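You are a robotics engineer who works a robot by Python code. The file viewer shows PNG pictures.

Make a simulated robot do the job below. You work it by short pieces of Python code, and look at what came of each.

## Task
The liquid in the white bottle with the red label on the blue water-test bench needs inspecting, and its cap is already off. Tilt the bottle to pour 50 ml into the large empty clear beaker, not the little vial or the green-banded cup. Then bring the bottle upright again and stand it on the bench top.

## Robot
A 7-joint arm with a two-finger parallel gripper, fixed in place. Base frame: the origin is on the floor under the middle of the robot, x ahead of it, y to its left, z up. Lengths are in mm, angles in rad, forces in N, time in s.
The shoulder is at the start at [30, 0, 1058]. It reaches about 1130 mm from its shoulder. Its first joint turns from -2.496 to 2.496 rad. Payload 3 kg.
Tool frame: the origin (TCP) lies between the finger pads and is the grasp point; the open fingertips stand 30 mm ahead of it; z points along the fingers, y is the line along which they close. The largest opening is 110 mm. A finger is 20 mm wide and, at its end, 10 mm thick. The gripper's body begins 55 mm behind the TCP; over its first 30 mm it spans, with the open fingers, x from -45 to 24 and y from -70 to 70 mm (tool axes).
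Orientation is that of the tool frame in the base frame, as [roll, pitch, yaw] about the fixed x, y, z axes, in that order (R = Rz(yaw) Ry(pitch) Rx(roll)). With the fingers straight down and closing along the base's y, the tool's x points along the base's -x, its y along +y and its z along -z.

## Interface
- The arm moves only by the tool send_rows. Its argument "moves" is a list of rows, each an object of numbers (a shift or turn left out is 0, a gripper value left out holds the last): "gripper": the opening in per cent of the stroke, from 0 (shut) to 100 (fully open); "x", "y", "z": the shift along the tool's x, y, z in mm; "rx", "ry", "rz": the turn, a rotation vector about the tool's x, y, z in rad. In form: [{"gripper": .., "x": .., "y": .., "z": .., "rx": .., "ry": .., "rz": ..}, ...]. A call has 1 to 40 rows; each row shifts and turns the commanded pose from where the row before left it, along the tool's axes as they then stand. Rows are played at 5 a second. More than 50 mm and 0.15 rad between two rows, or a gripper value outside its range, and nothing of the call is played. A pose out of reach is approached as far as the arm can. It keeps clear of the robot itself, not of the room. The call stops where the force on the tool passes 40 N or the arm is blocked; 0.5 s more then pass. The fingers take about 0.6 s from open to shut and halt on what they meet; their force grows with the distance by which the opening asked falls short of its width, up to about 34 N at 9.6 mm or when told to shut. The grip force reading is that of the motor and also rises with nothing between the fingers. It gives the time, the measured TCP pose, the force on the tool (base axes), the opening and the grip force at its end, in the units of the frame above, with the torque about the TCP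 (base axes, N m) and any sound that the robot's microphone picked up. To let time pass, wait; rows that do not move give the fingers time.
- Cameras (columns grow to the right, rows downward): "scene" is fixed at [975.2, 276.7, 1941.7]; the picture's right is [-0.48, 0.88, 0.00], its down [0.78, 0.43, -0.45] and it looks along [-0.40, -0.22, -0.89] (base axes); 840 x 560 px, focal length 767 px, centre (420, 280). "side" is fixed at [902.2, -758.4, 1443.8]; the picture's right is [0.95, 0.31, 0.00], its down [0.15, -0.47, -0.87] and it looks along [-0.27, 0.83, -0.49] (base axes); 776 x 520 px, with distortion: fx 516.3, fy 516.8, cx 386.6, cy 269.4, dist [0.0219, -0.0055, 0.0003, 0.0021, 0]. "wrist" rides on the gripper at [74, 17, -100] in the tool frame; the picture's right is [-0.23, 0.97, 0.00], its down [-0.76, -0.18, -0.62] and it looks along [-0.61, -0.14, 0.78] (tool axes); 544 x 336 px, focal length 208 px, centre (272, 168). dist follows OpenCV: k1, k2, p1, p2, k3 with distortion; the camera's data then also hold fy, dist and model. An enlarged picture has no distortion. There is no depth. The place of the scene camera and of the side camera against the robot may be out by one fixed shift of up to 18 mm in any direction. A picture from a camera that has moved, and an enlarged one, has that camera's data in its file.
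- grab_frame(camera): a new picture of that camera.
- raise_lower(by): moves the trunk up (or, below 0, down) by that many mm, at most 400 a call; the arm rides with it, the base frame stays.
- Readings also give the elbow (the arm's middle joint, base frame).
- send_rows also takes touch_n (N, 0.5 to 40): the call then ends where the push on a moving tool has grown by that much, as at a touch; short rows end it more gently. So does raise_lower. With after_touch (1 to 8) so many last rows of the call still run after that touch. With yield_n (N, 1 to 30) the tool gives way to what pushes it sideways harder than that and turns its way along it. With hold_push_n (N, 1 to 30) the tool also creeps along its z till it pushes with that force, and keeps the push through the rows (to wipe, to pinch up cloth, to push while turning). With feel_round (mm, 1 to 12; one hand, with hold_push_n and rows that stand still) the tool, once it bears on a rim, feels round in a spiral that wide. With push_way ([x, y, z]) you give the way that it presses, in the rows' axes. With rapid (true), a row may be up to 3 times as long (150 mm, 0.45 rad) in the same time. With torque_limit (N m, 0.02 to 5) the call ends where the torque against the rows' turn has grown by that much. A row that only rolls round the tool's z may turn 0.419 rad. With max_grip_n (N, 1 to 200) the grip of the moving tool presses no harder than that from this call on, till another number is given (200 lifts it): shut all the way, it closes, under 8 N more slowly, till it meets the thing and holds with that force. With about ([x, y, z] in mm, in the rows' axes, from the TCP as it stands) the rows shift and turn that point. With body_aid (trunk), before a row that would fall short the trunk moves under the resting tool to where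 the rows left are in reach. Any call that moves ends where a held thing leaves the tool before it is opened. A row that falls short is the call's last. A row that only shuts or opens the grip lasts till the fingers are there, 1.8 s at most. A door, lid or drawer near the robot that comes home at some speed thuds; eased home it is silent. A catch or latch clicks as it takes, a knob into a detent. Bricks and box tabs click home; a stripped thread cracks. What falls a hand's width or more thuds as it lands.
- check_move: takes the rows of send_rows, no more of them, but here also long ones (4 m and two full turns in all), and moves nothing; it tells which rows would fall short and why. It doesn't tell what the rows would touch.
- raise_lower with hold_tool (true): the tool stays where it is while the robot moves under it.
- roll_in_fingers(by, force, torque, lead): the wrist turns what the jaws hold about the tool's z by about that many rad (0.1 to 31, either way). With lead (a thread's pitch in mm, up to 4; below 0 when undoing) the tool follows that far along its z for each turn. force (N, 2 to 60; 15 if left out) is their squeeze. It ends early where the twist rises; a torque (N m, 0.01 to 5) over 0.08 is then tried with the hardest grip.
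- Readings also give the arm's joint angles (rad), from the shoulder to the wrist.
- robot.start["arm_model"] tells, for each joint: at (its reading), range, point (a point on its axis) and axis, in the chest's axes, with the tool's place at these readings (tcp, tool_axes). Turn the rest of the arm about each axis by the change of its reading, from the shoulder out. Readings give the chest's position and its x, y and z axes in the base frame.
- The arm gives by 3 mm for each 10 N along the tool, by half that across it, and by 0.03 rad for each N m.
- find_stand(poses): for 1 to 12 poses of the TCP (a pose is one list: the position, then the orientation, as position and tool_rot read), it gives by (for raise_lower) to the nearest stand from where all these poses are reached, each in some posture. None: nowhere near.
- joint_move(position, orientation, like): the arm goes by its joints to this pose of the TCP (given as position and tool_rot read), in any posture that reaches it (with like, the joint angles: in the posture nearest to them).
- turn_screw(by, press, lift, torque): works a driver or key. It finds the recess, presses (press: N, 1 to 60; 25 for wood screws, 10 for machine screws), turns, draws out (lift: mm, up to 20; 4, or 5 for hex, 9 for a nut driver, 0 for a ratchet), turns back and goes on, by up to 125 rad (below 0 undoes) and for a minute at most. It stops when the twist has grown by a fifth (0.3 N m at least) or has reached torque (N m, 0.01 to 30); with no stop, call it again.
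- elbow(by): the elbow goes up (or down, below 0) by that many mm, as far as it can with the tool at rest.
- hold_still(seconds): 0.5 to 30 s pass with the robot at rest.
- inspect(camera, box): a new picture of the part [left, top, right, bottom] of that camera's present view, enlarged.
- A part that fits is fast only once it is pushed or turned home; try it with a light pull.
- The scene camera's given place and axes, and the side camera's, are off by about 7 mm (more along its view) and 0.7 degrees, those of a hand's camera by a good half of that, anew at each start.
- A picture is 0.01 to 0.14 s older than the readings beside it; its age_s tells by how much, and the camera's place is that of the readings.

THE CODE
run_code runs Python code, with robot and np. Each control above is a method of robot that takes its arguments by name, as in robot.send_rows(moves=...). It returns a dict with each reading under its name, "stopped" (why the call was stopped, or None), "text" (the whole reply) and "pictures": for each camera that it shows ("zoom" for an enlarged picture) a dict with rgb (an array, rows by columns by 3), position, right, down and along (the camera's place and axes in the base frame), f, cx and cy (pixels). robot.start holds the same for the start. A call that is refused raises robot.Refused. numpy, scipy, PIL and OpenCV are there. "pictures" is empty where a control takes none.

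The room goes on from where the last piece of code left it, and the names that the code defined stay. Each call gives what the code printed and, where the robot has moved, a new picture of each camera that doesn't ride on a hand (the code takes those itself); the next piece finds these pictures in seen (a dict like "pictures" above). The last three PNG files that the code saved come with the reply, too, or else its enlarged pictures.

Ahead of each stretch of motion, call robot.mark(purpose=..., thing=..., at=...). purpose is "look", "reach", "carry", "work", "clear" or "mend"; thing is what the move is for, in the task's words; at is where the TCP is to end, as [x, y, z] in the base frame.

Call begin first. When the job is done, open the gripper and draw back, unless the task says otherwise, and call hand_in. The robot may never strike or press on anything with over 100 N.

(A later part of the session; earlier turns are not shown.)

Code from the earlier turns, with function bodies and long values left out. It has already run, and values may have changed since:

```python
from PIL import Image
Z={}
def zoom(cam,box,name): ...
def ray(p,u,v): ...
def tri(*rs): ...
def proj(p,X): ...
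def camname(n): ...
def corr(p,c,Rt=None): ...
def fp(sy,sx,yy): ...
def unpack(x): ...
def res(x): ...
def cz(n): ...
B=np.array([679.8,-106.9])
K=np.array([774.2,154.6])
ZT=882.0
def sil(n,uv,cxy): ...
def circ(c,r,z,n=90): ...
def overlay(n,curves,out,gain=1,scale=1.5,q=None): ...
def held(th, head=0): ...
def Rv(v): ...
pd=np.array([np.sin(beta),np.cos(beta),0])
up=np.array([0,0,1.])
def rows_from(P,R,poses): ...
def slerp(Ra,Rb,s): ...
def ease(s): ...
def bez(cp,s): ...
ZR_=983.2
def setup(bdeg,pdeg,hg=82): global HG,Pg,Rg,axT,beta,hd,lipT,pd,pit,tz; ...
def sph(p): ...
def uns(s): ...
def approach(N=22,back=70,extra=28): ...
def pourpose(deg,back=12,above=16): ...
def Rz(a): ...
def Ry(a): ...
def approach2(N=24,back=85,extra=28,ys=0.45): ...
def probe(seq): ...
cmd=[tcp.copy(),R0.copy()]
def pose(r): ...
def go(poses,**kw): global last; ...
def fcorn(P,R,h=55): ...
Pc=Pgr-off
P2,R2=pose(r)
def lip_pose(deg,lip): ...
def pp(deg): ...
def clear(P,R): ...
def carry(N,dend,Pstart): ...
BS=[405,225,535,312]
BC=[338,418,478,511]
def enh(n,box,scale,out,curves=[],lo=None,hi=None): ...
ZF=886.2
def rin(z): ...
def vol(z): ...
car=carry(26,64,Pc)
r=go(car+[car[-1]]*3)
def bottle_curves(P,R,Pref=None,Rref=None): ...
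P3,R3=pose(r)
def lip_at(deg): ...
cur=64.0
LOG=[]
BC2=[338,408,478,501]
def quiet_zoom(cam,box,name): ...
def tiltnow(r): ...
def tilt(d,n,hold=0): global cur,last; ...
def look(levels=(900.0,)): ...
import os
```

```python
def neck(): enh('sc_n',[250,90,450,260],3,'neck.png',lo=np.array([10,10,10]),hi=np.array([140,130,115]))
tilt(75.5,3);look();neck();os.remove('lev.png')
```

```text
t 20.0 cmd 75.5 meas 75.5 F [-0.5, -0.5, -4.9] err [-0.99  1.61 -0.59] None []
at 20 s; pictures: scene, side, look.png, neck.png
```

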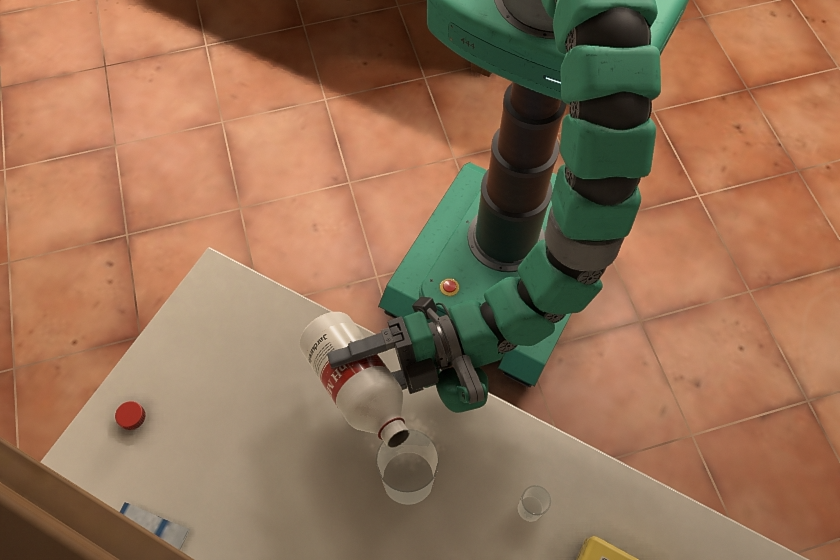

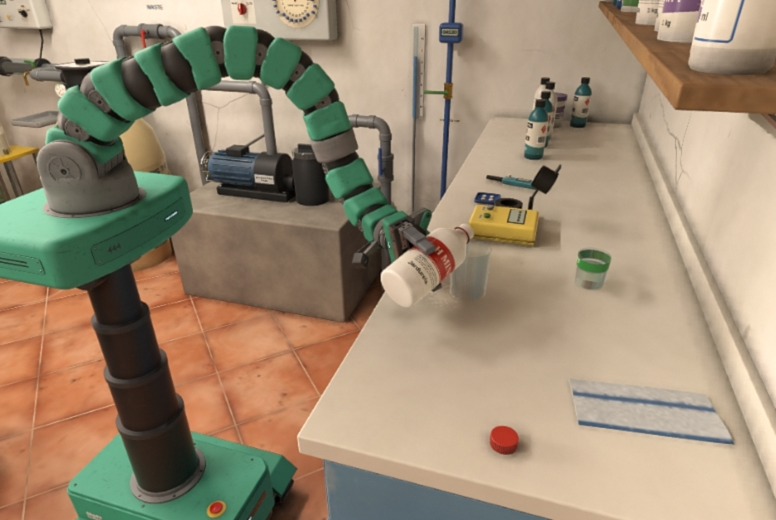

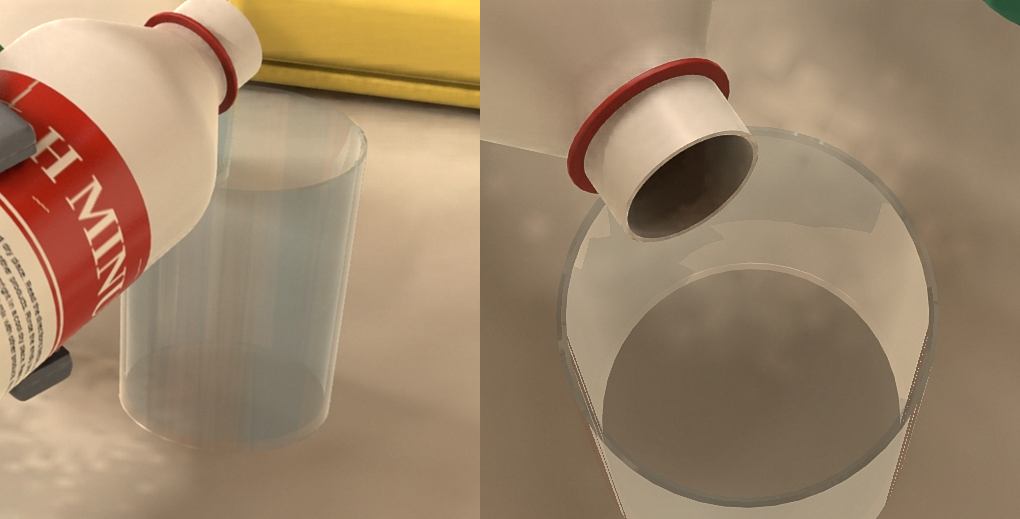

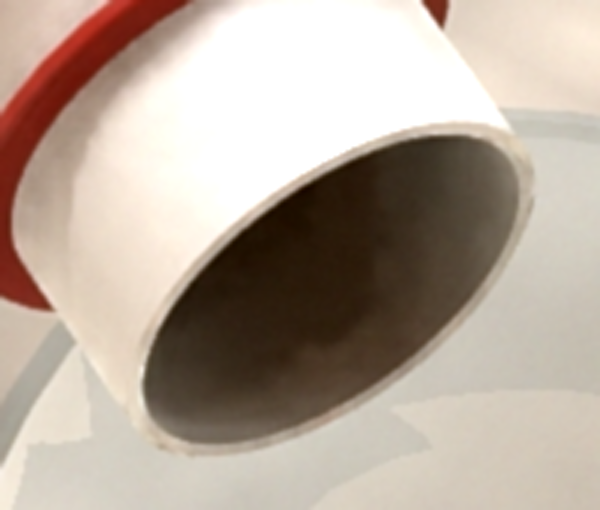

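```python
tilt(78,3);look();os.remove('lev.png')
Pn,Rn=pose(last)
quiet_zoom('scene',[290,300,470,470],'sc_p');quiet_zoom('side',[360,205,520,330],'si_p')
overlay('sc_p',bottle_curves(Pn,Rn),'o1.png',gain=1.3,scale=2);overlay('si_p',bottle_curves(Pn,Rn),'o2.png',gain=1.2,scale=2)
m=bottle_curves(Pn,Rn)[0];l=m[m[:,2].argmin()];print('lip rel',l-np.r_[K,ZR_])
```

```text
t 21.5 cmd 78 meas 78.16 F [0.2, -0.2, -5.4] err [-2.28  0.5  -0.28] None []
lip rel [ -5.76 -12.01  21.75]
at 22 s; pictures: scene, side, look.png, o1.png, o2.png
```

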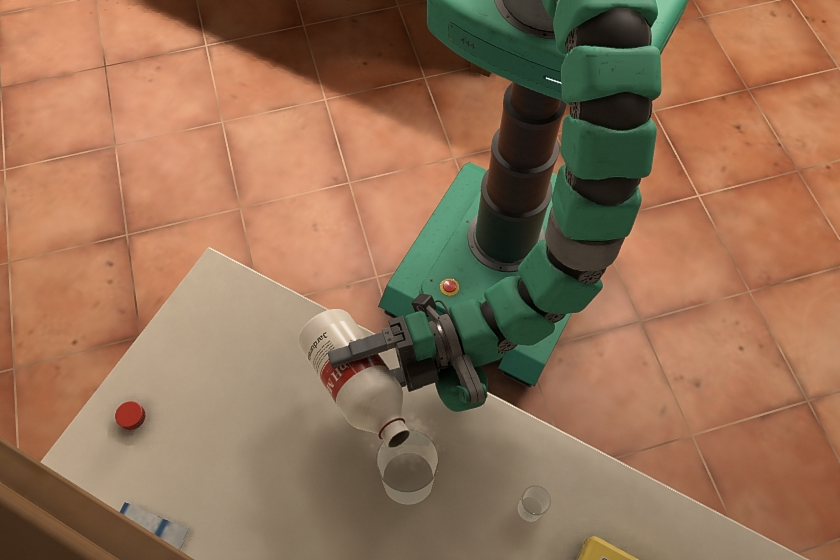

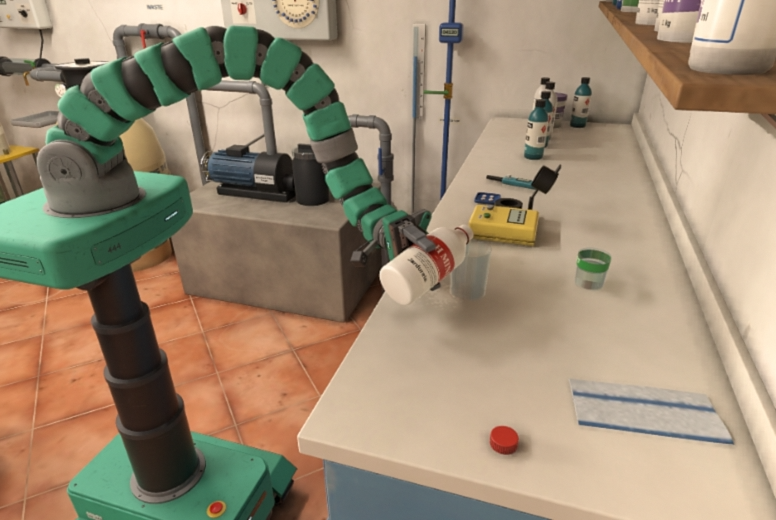

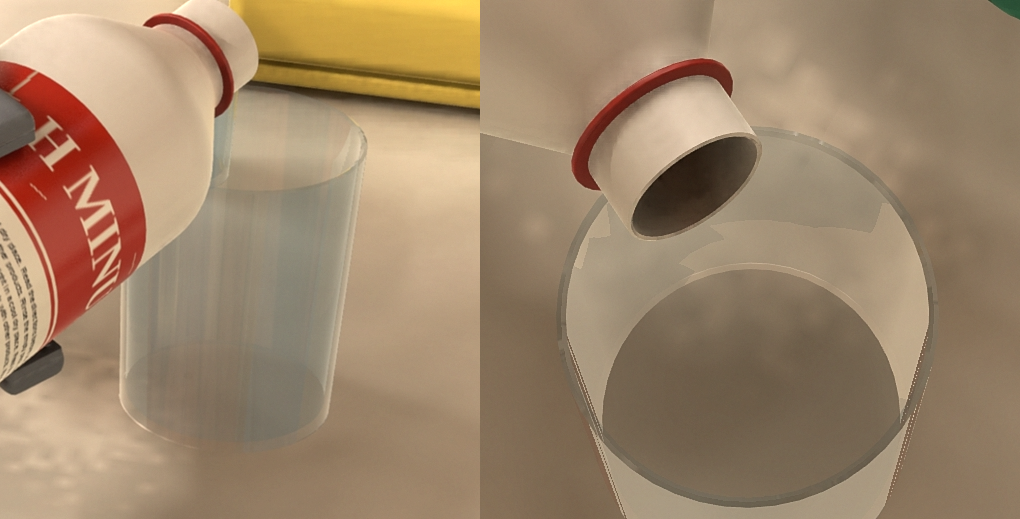

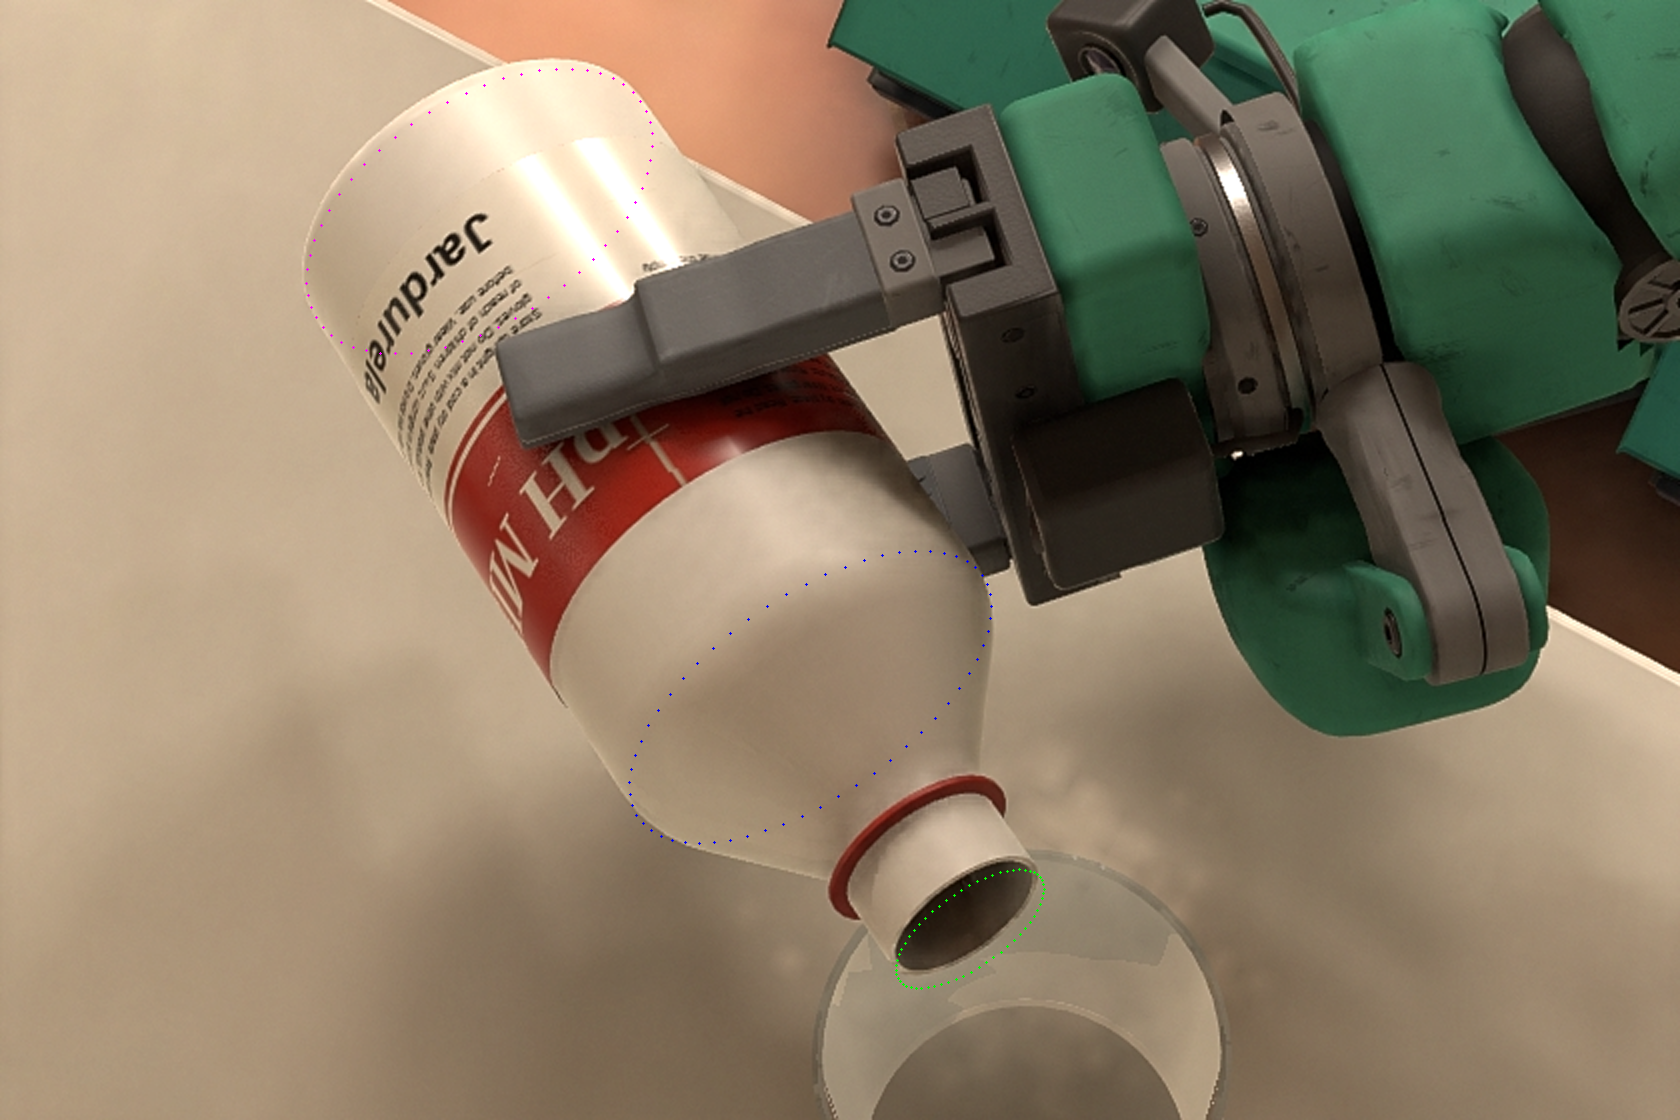

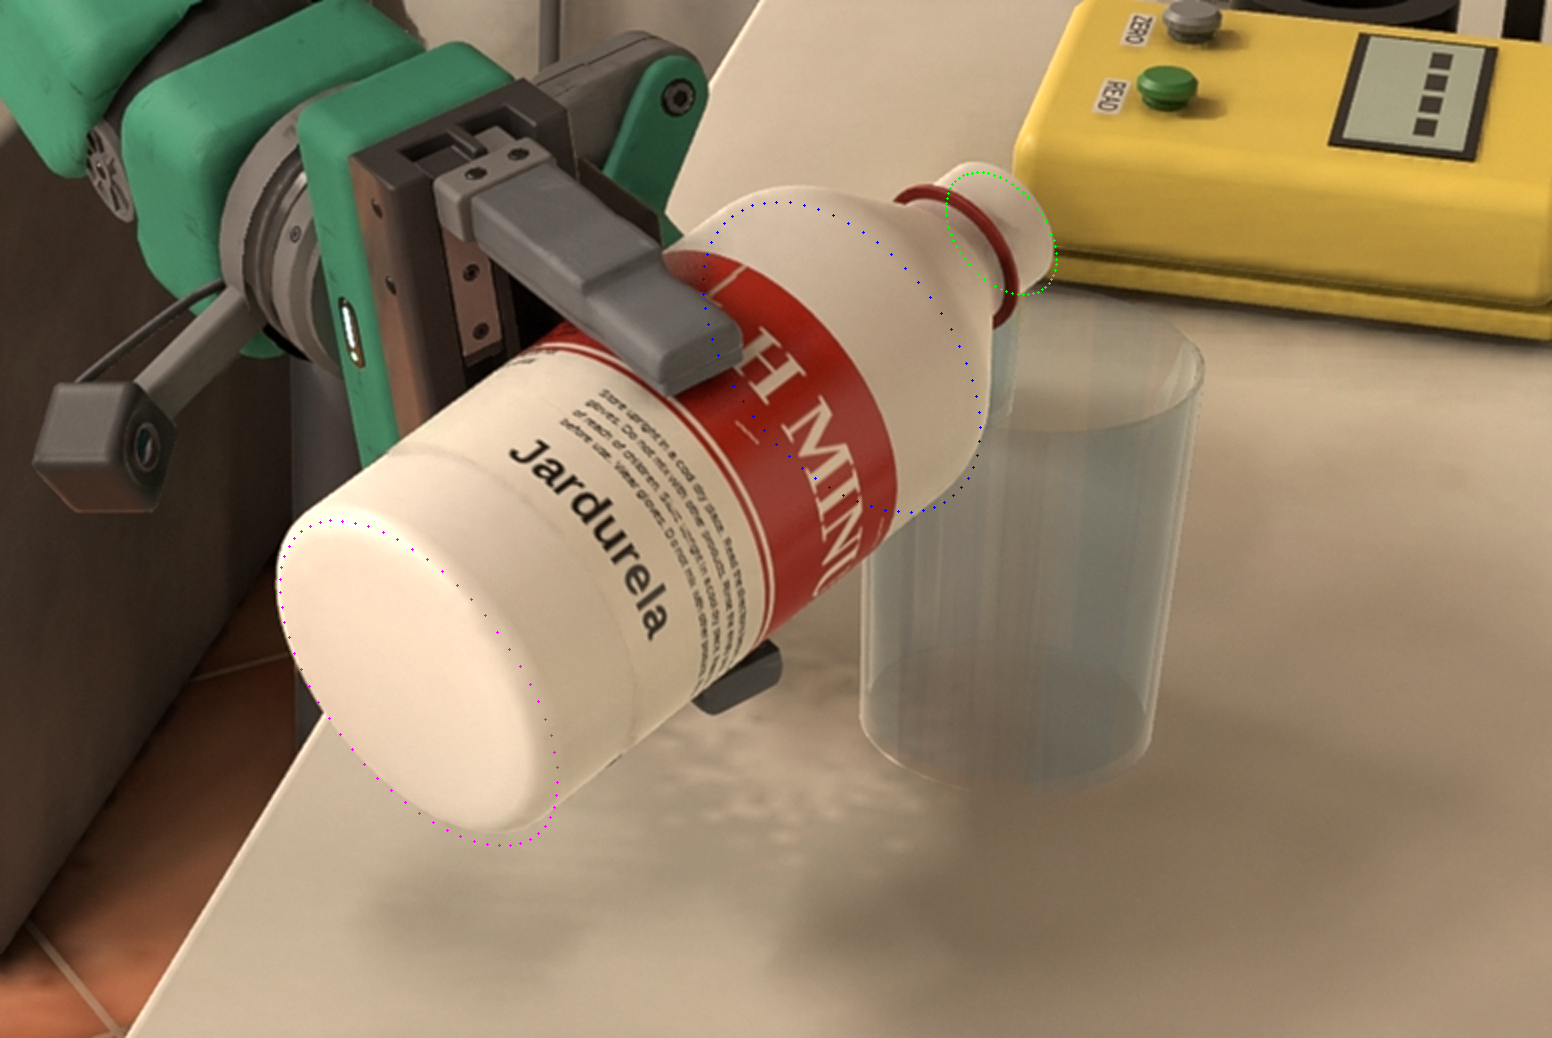

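```python
tilt(79.5,3);look();neck()
```

```text
t 22.9 cmd 79.5 meas 79.66 F [-0.4, -0.2, -5.2] err [-0.91  0.03 -1.44] None []
at 23 s; pictures: scene, side, look.png, lev.png, neck.png
```

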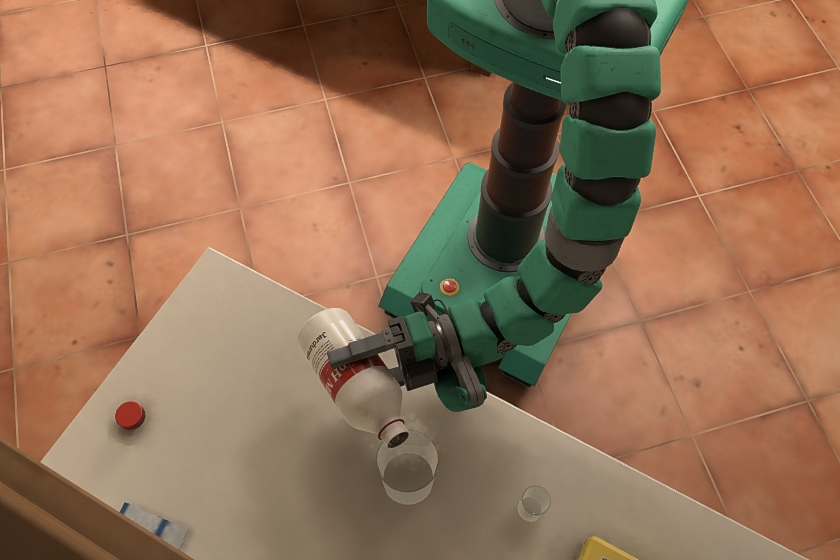

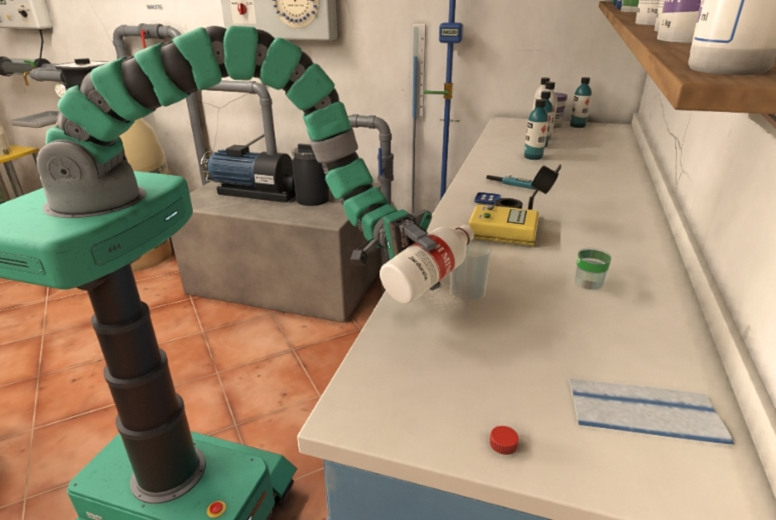

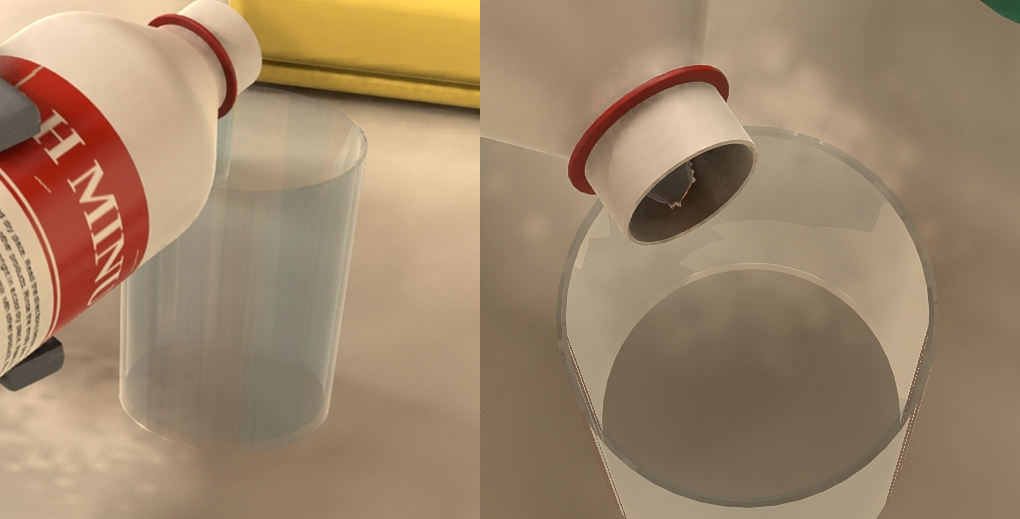

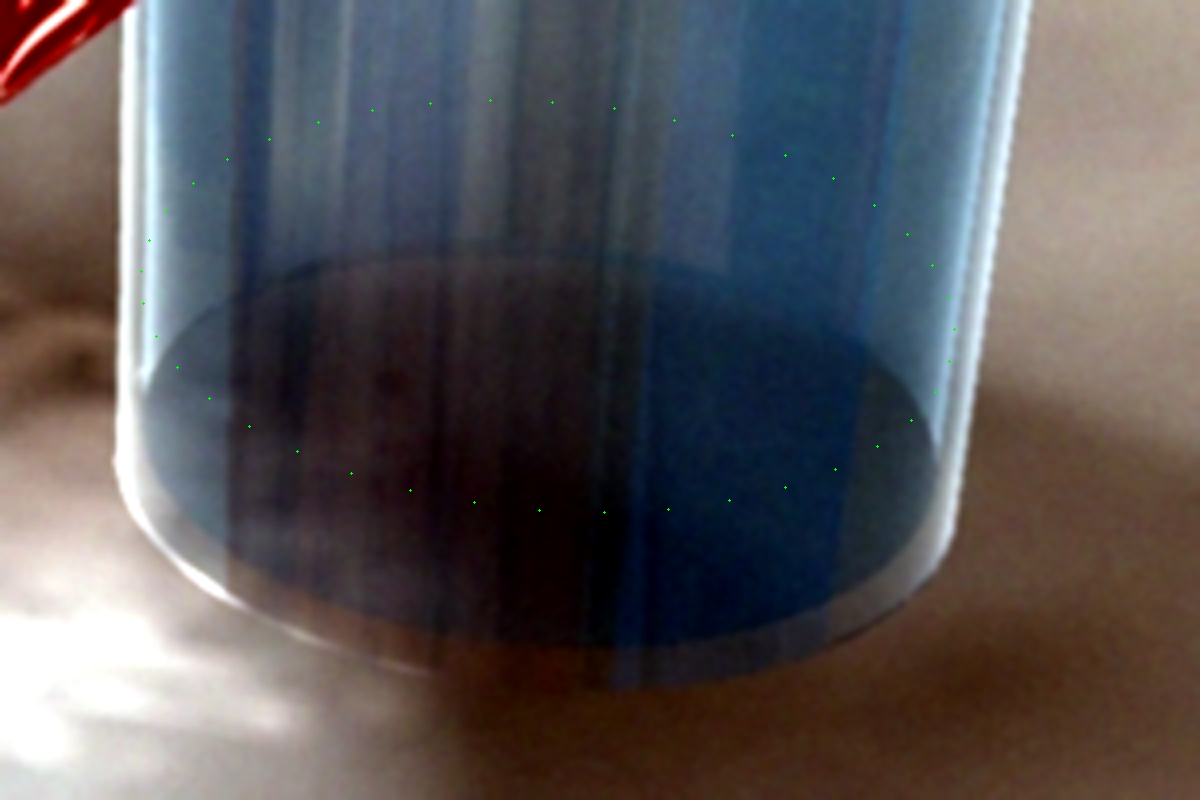

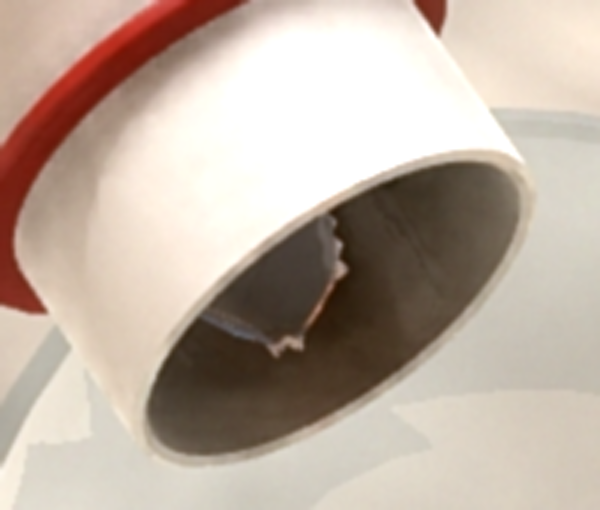

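```python
tilt(81.2,4,hold=3);look();neck()
```

```text
t 28.0 cmd 81.2 meas 81.28 F [-0.18, 0.21, -5.03] err [-1.87  0.41 -0.81] None []
at 28 s; pictures: scene, side, look.png, lev.png, neck.png
```

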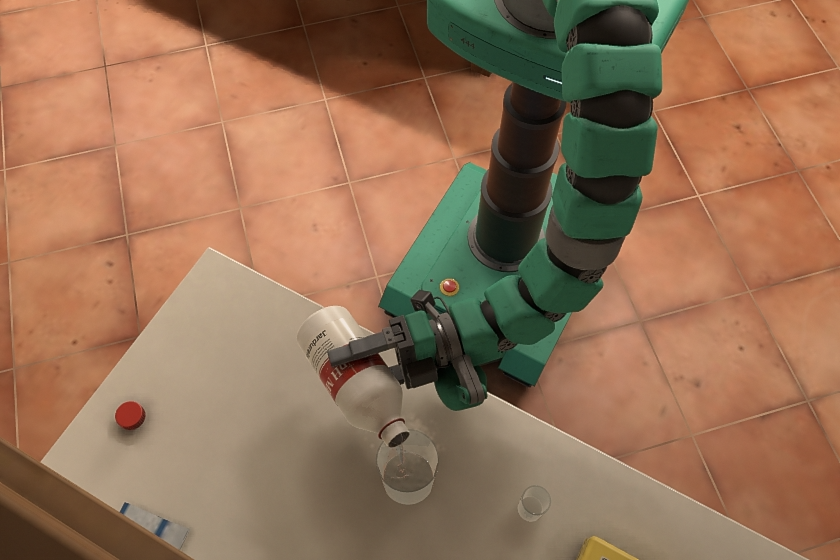

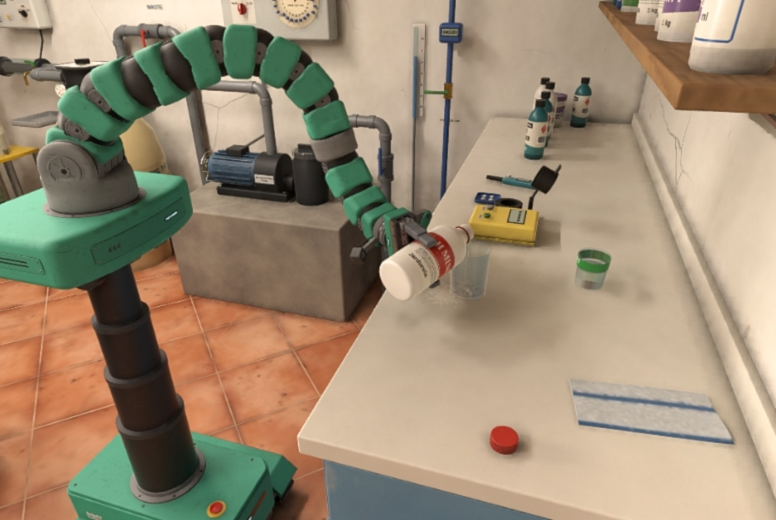

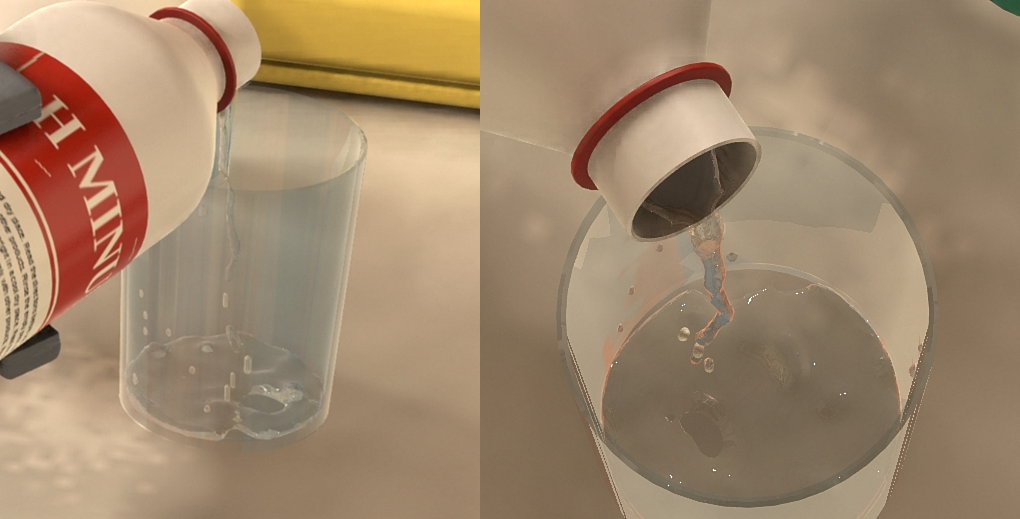

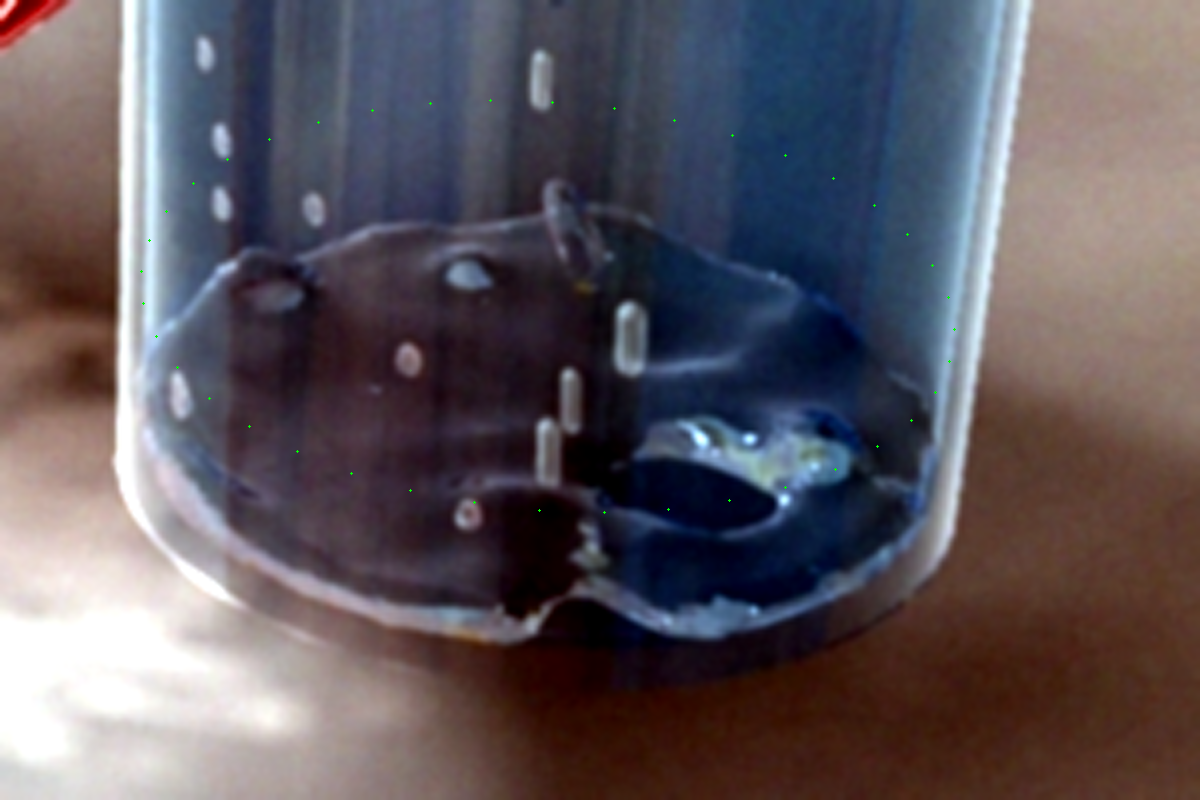

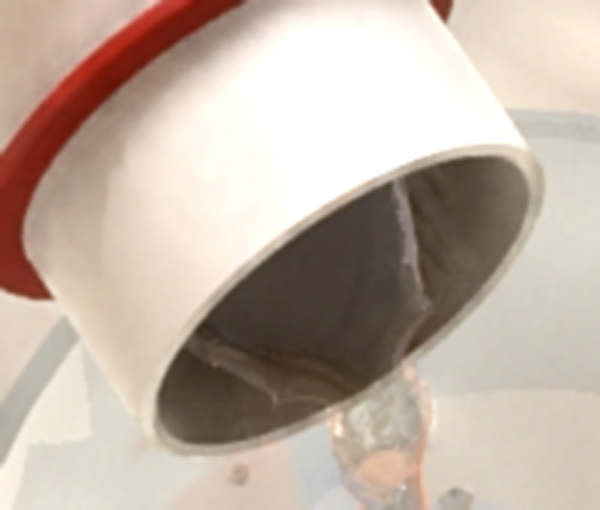

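```python
last=robot.hold_still(seconds=1.0);print(last['t'],last.get('mean force'),last['force'],tiltnow(last));look((900.0,893.1));neck()
```

```text
32.8 [-0.08, 0.22, -4.72] [0.5, 0.7, -5.2] 81.28226879884609
at 33 s; pictures: scene, side, look.png, lev.png, neck.png
```

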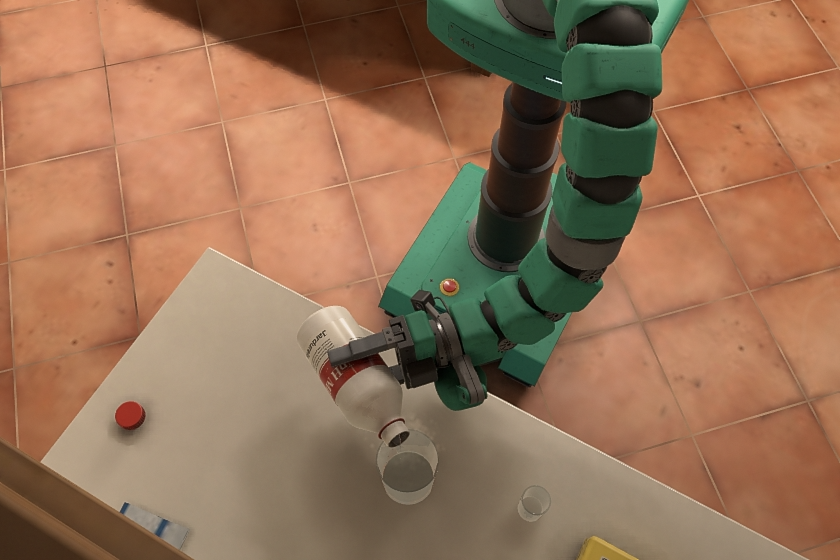

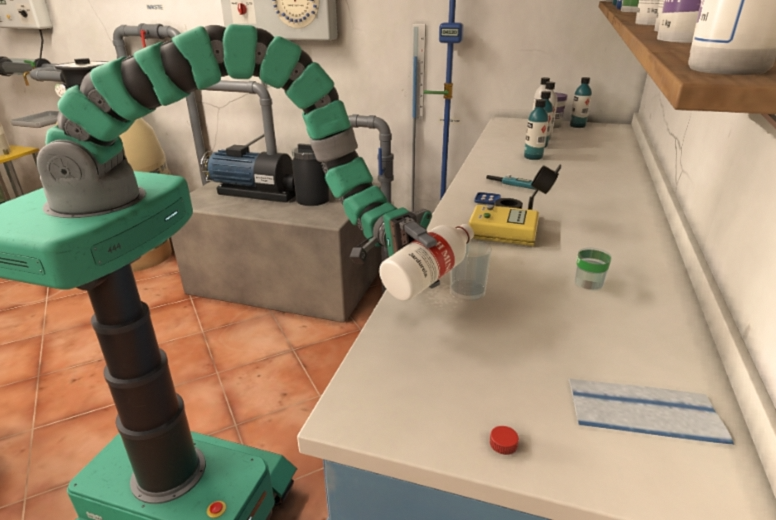

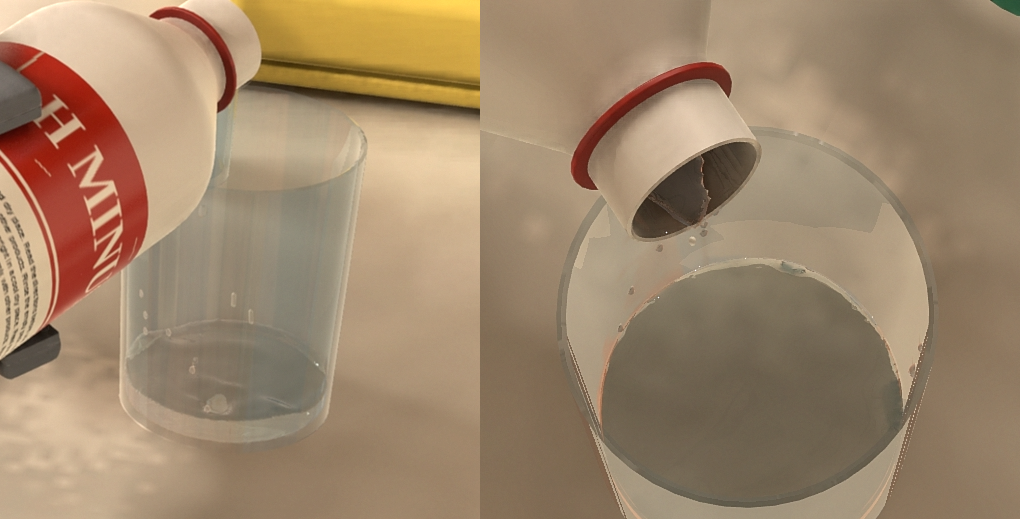

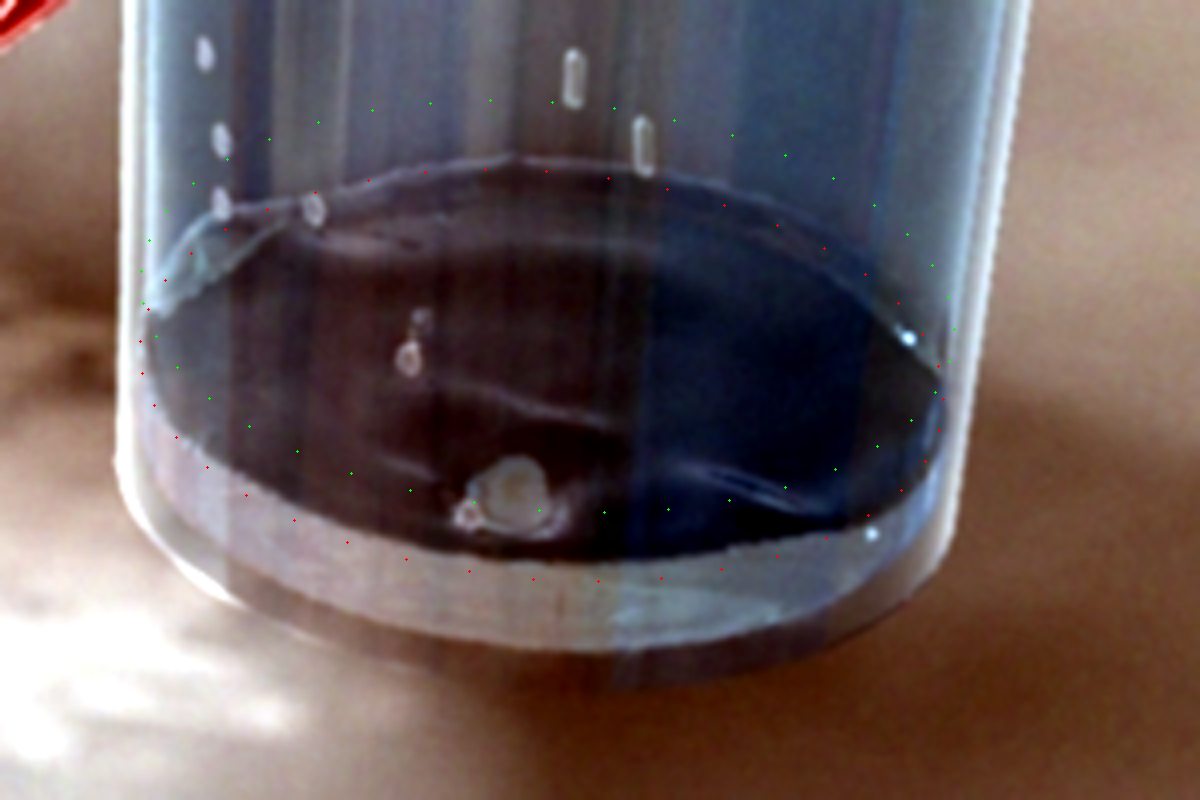

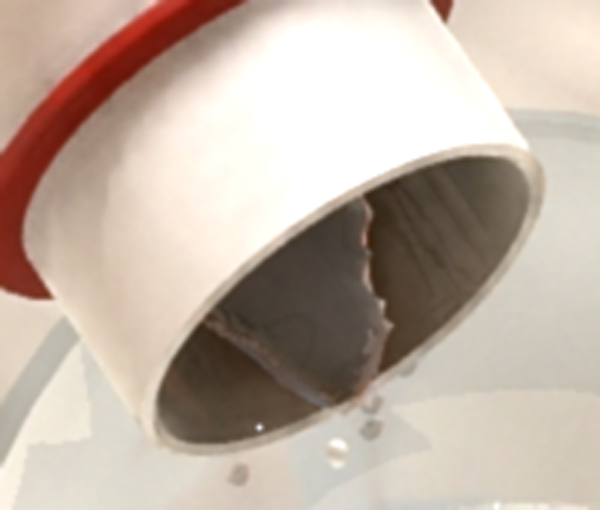

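```python
last=robot.hold_still(seconds=0.5);print(last['t'],last.get('mean force'),last['force'],tiltnow(last));look((900.0,895.0));neck();print(vol(895.0),vol(900))
```

```text
37.1 [-0.17, 0.01, -4.52] [-1.1, 0.2, -5.0] 81.28226879884609
31.728095340185213 50.05177407474057
at 37 s; pictures: scene, side, look.png, lev.png, neck.png
```

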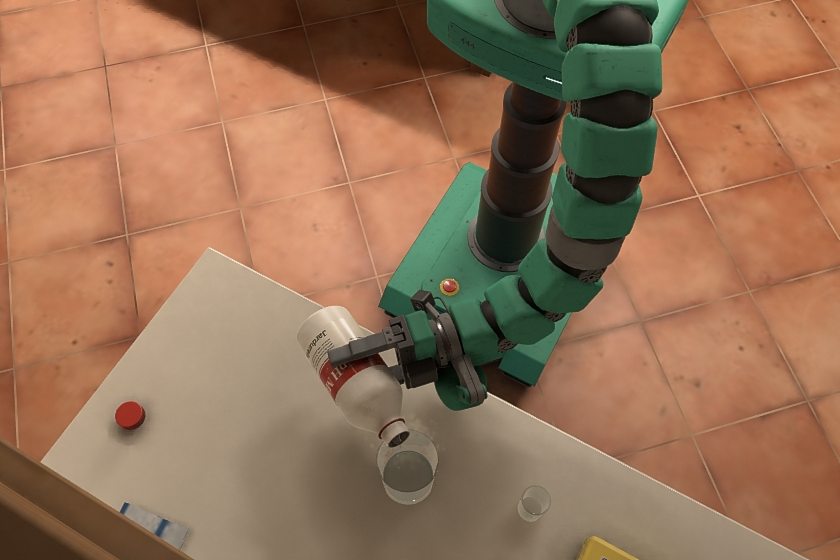

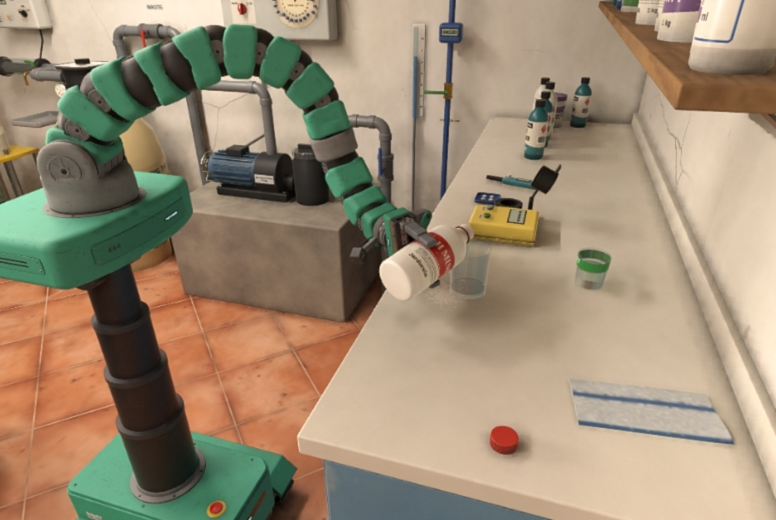

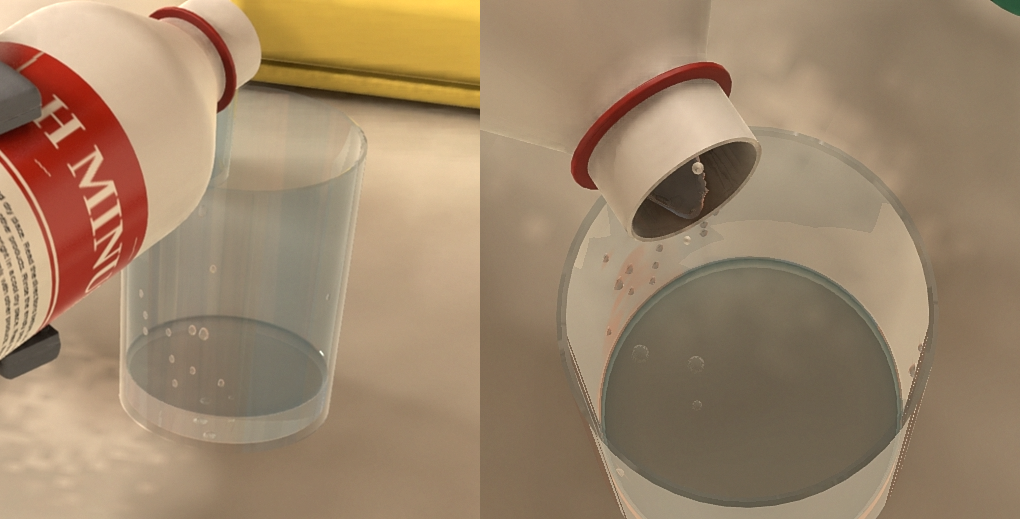

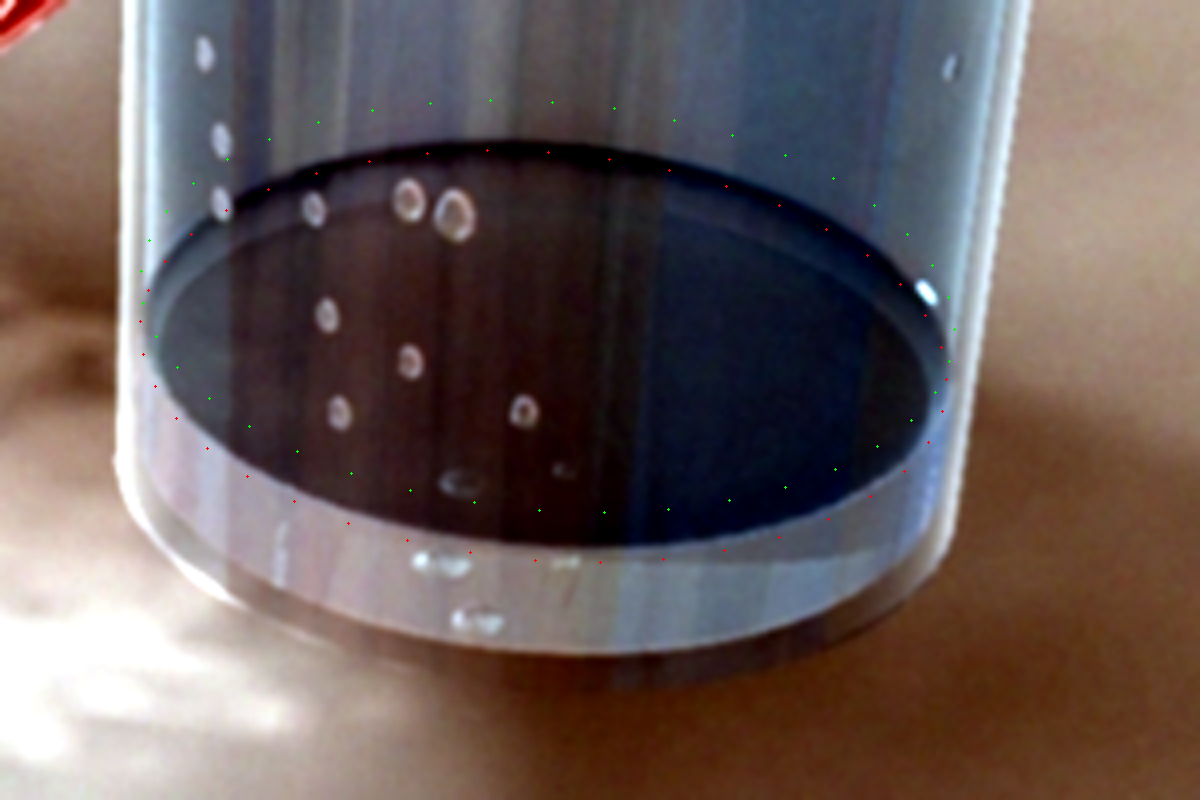

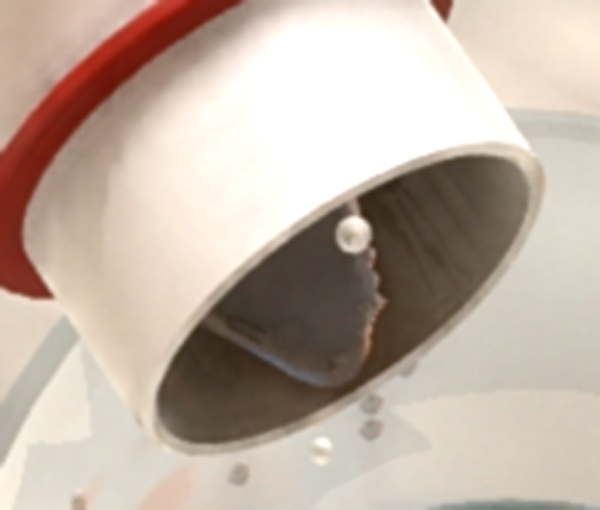

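```python
tilt(81.75,3,hold=12);look((900.0,));neck()
```

```text
t 40.6 cmd 81.75 meas 81.96 F [0.11, -0.09, -4.66] err [-1.87  0.31 -0.23] None []
at 41 s; pictures: scene, side, look.png, lev.png, neck.png
```

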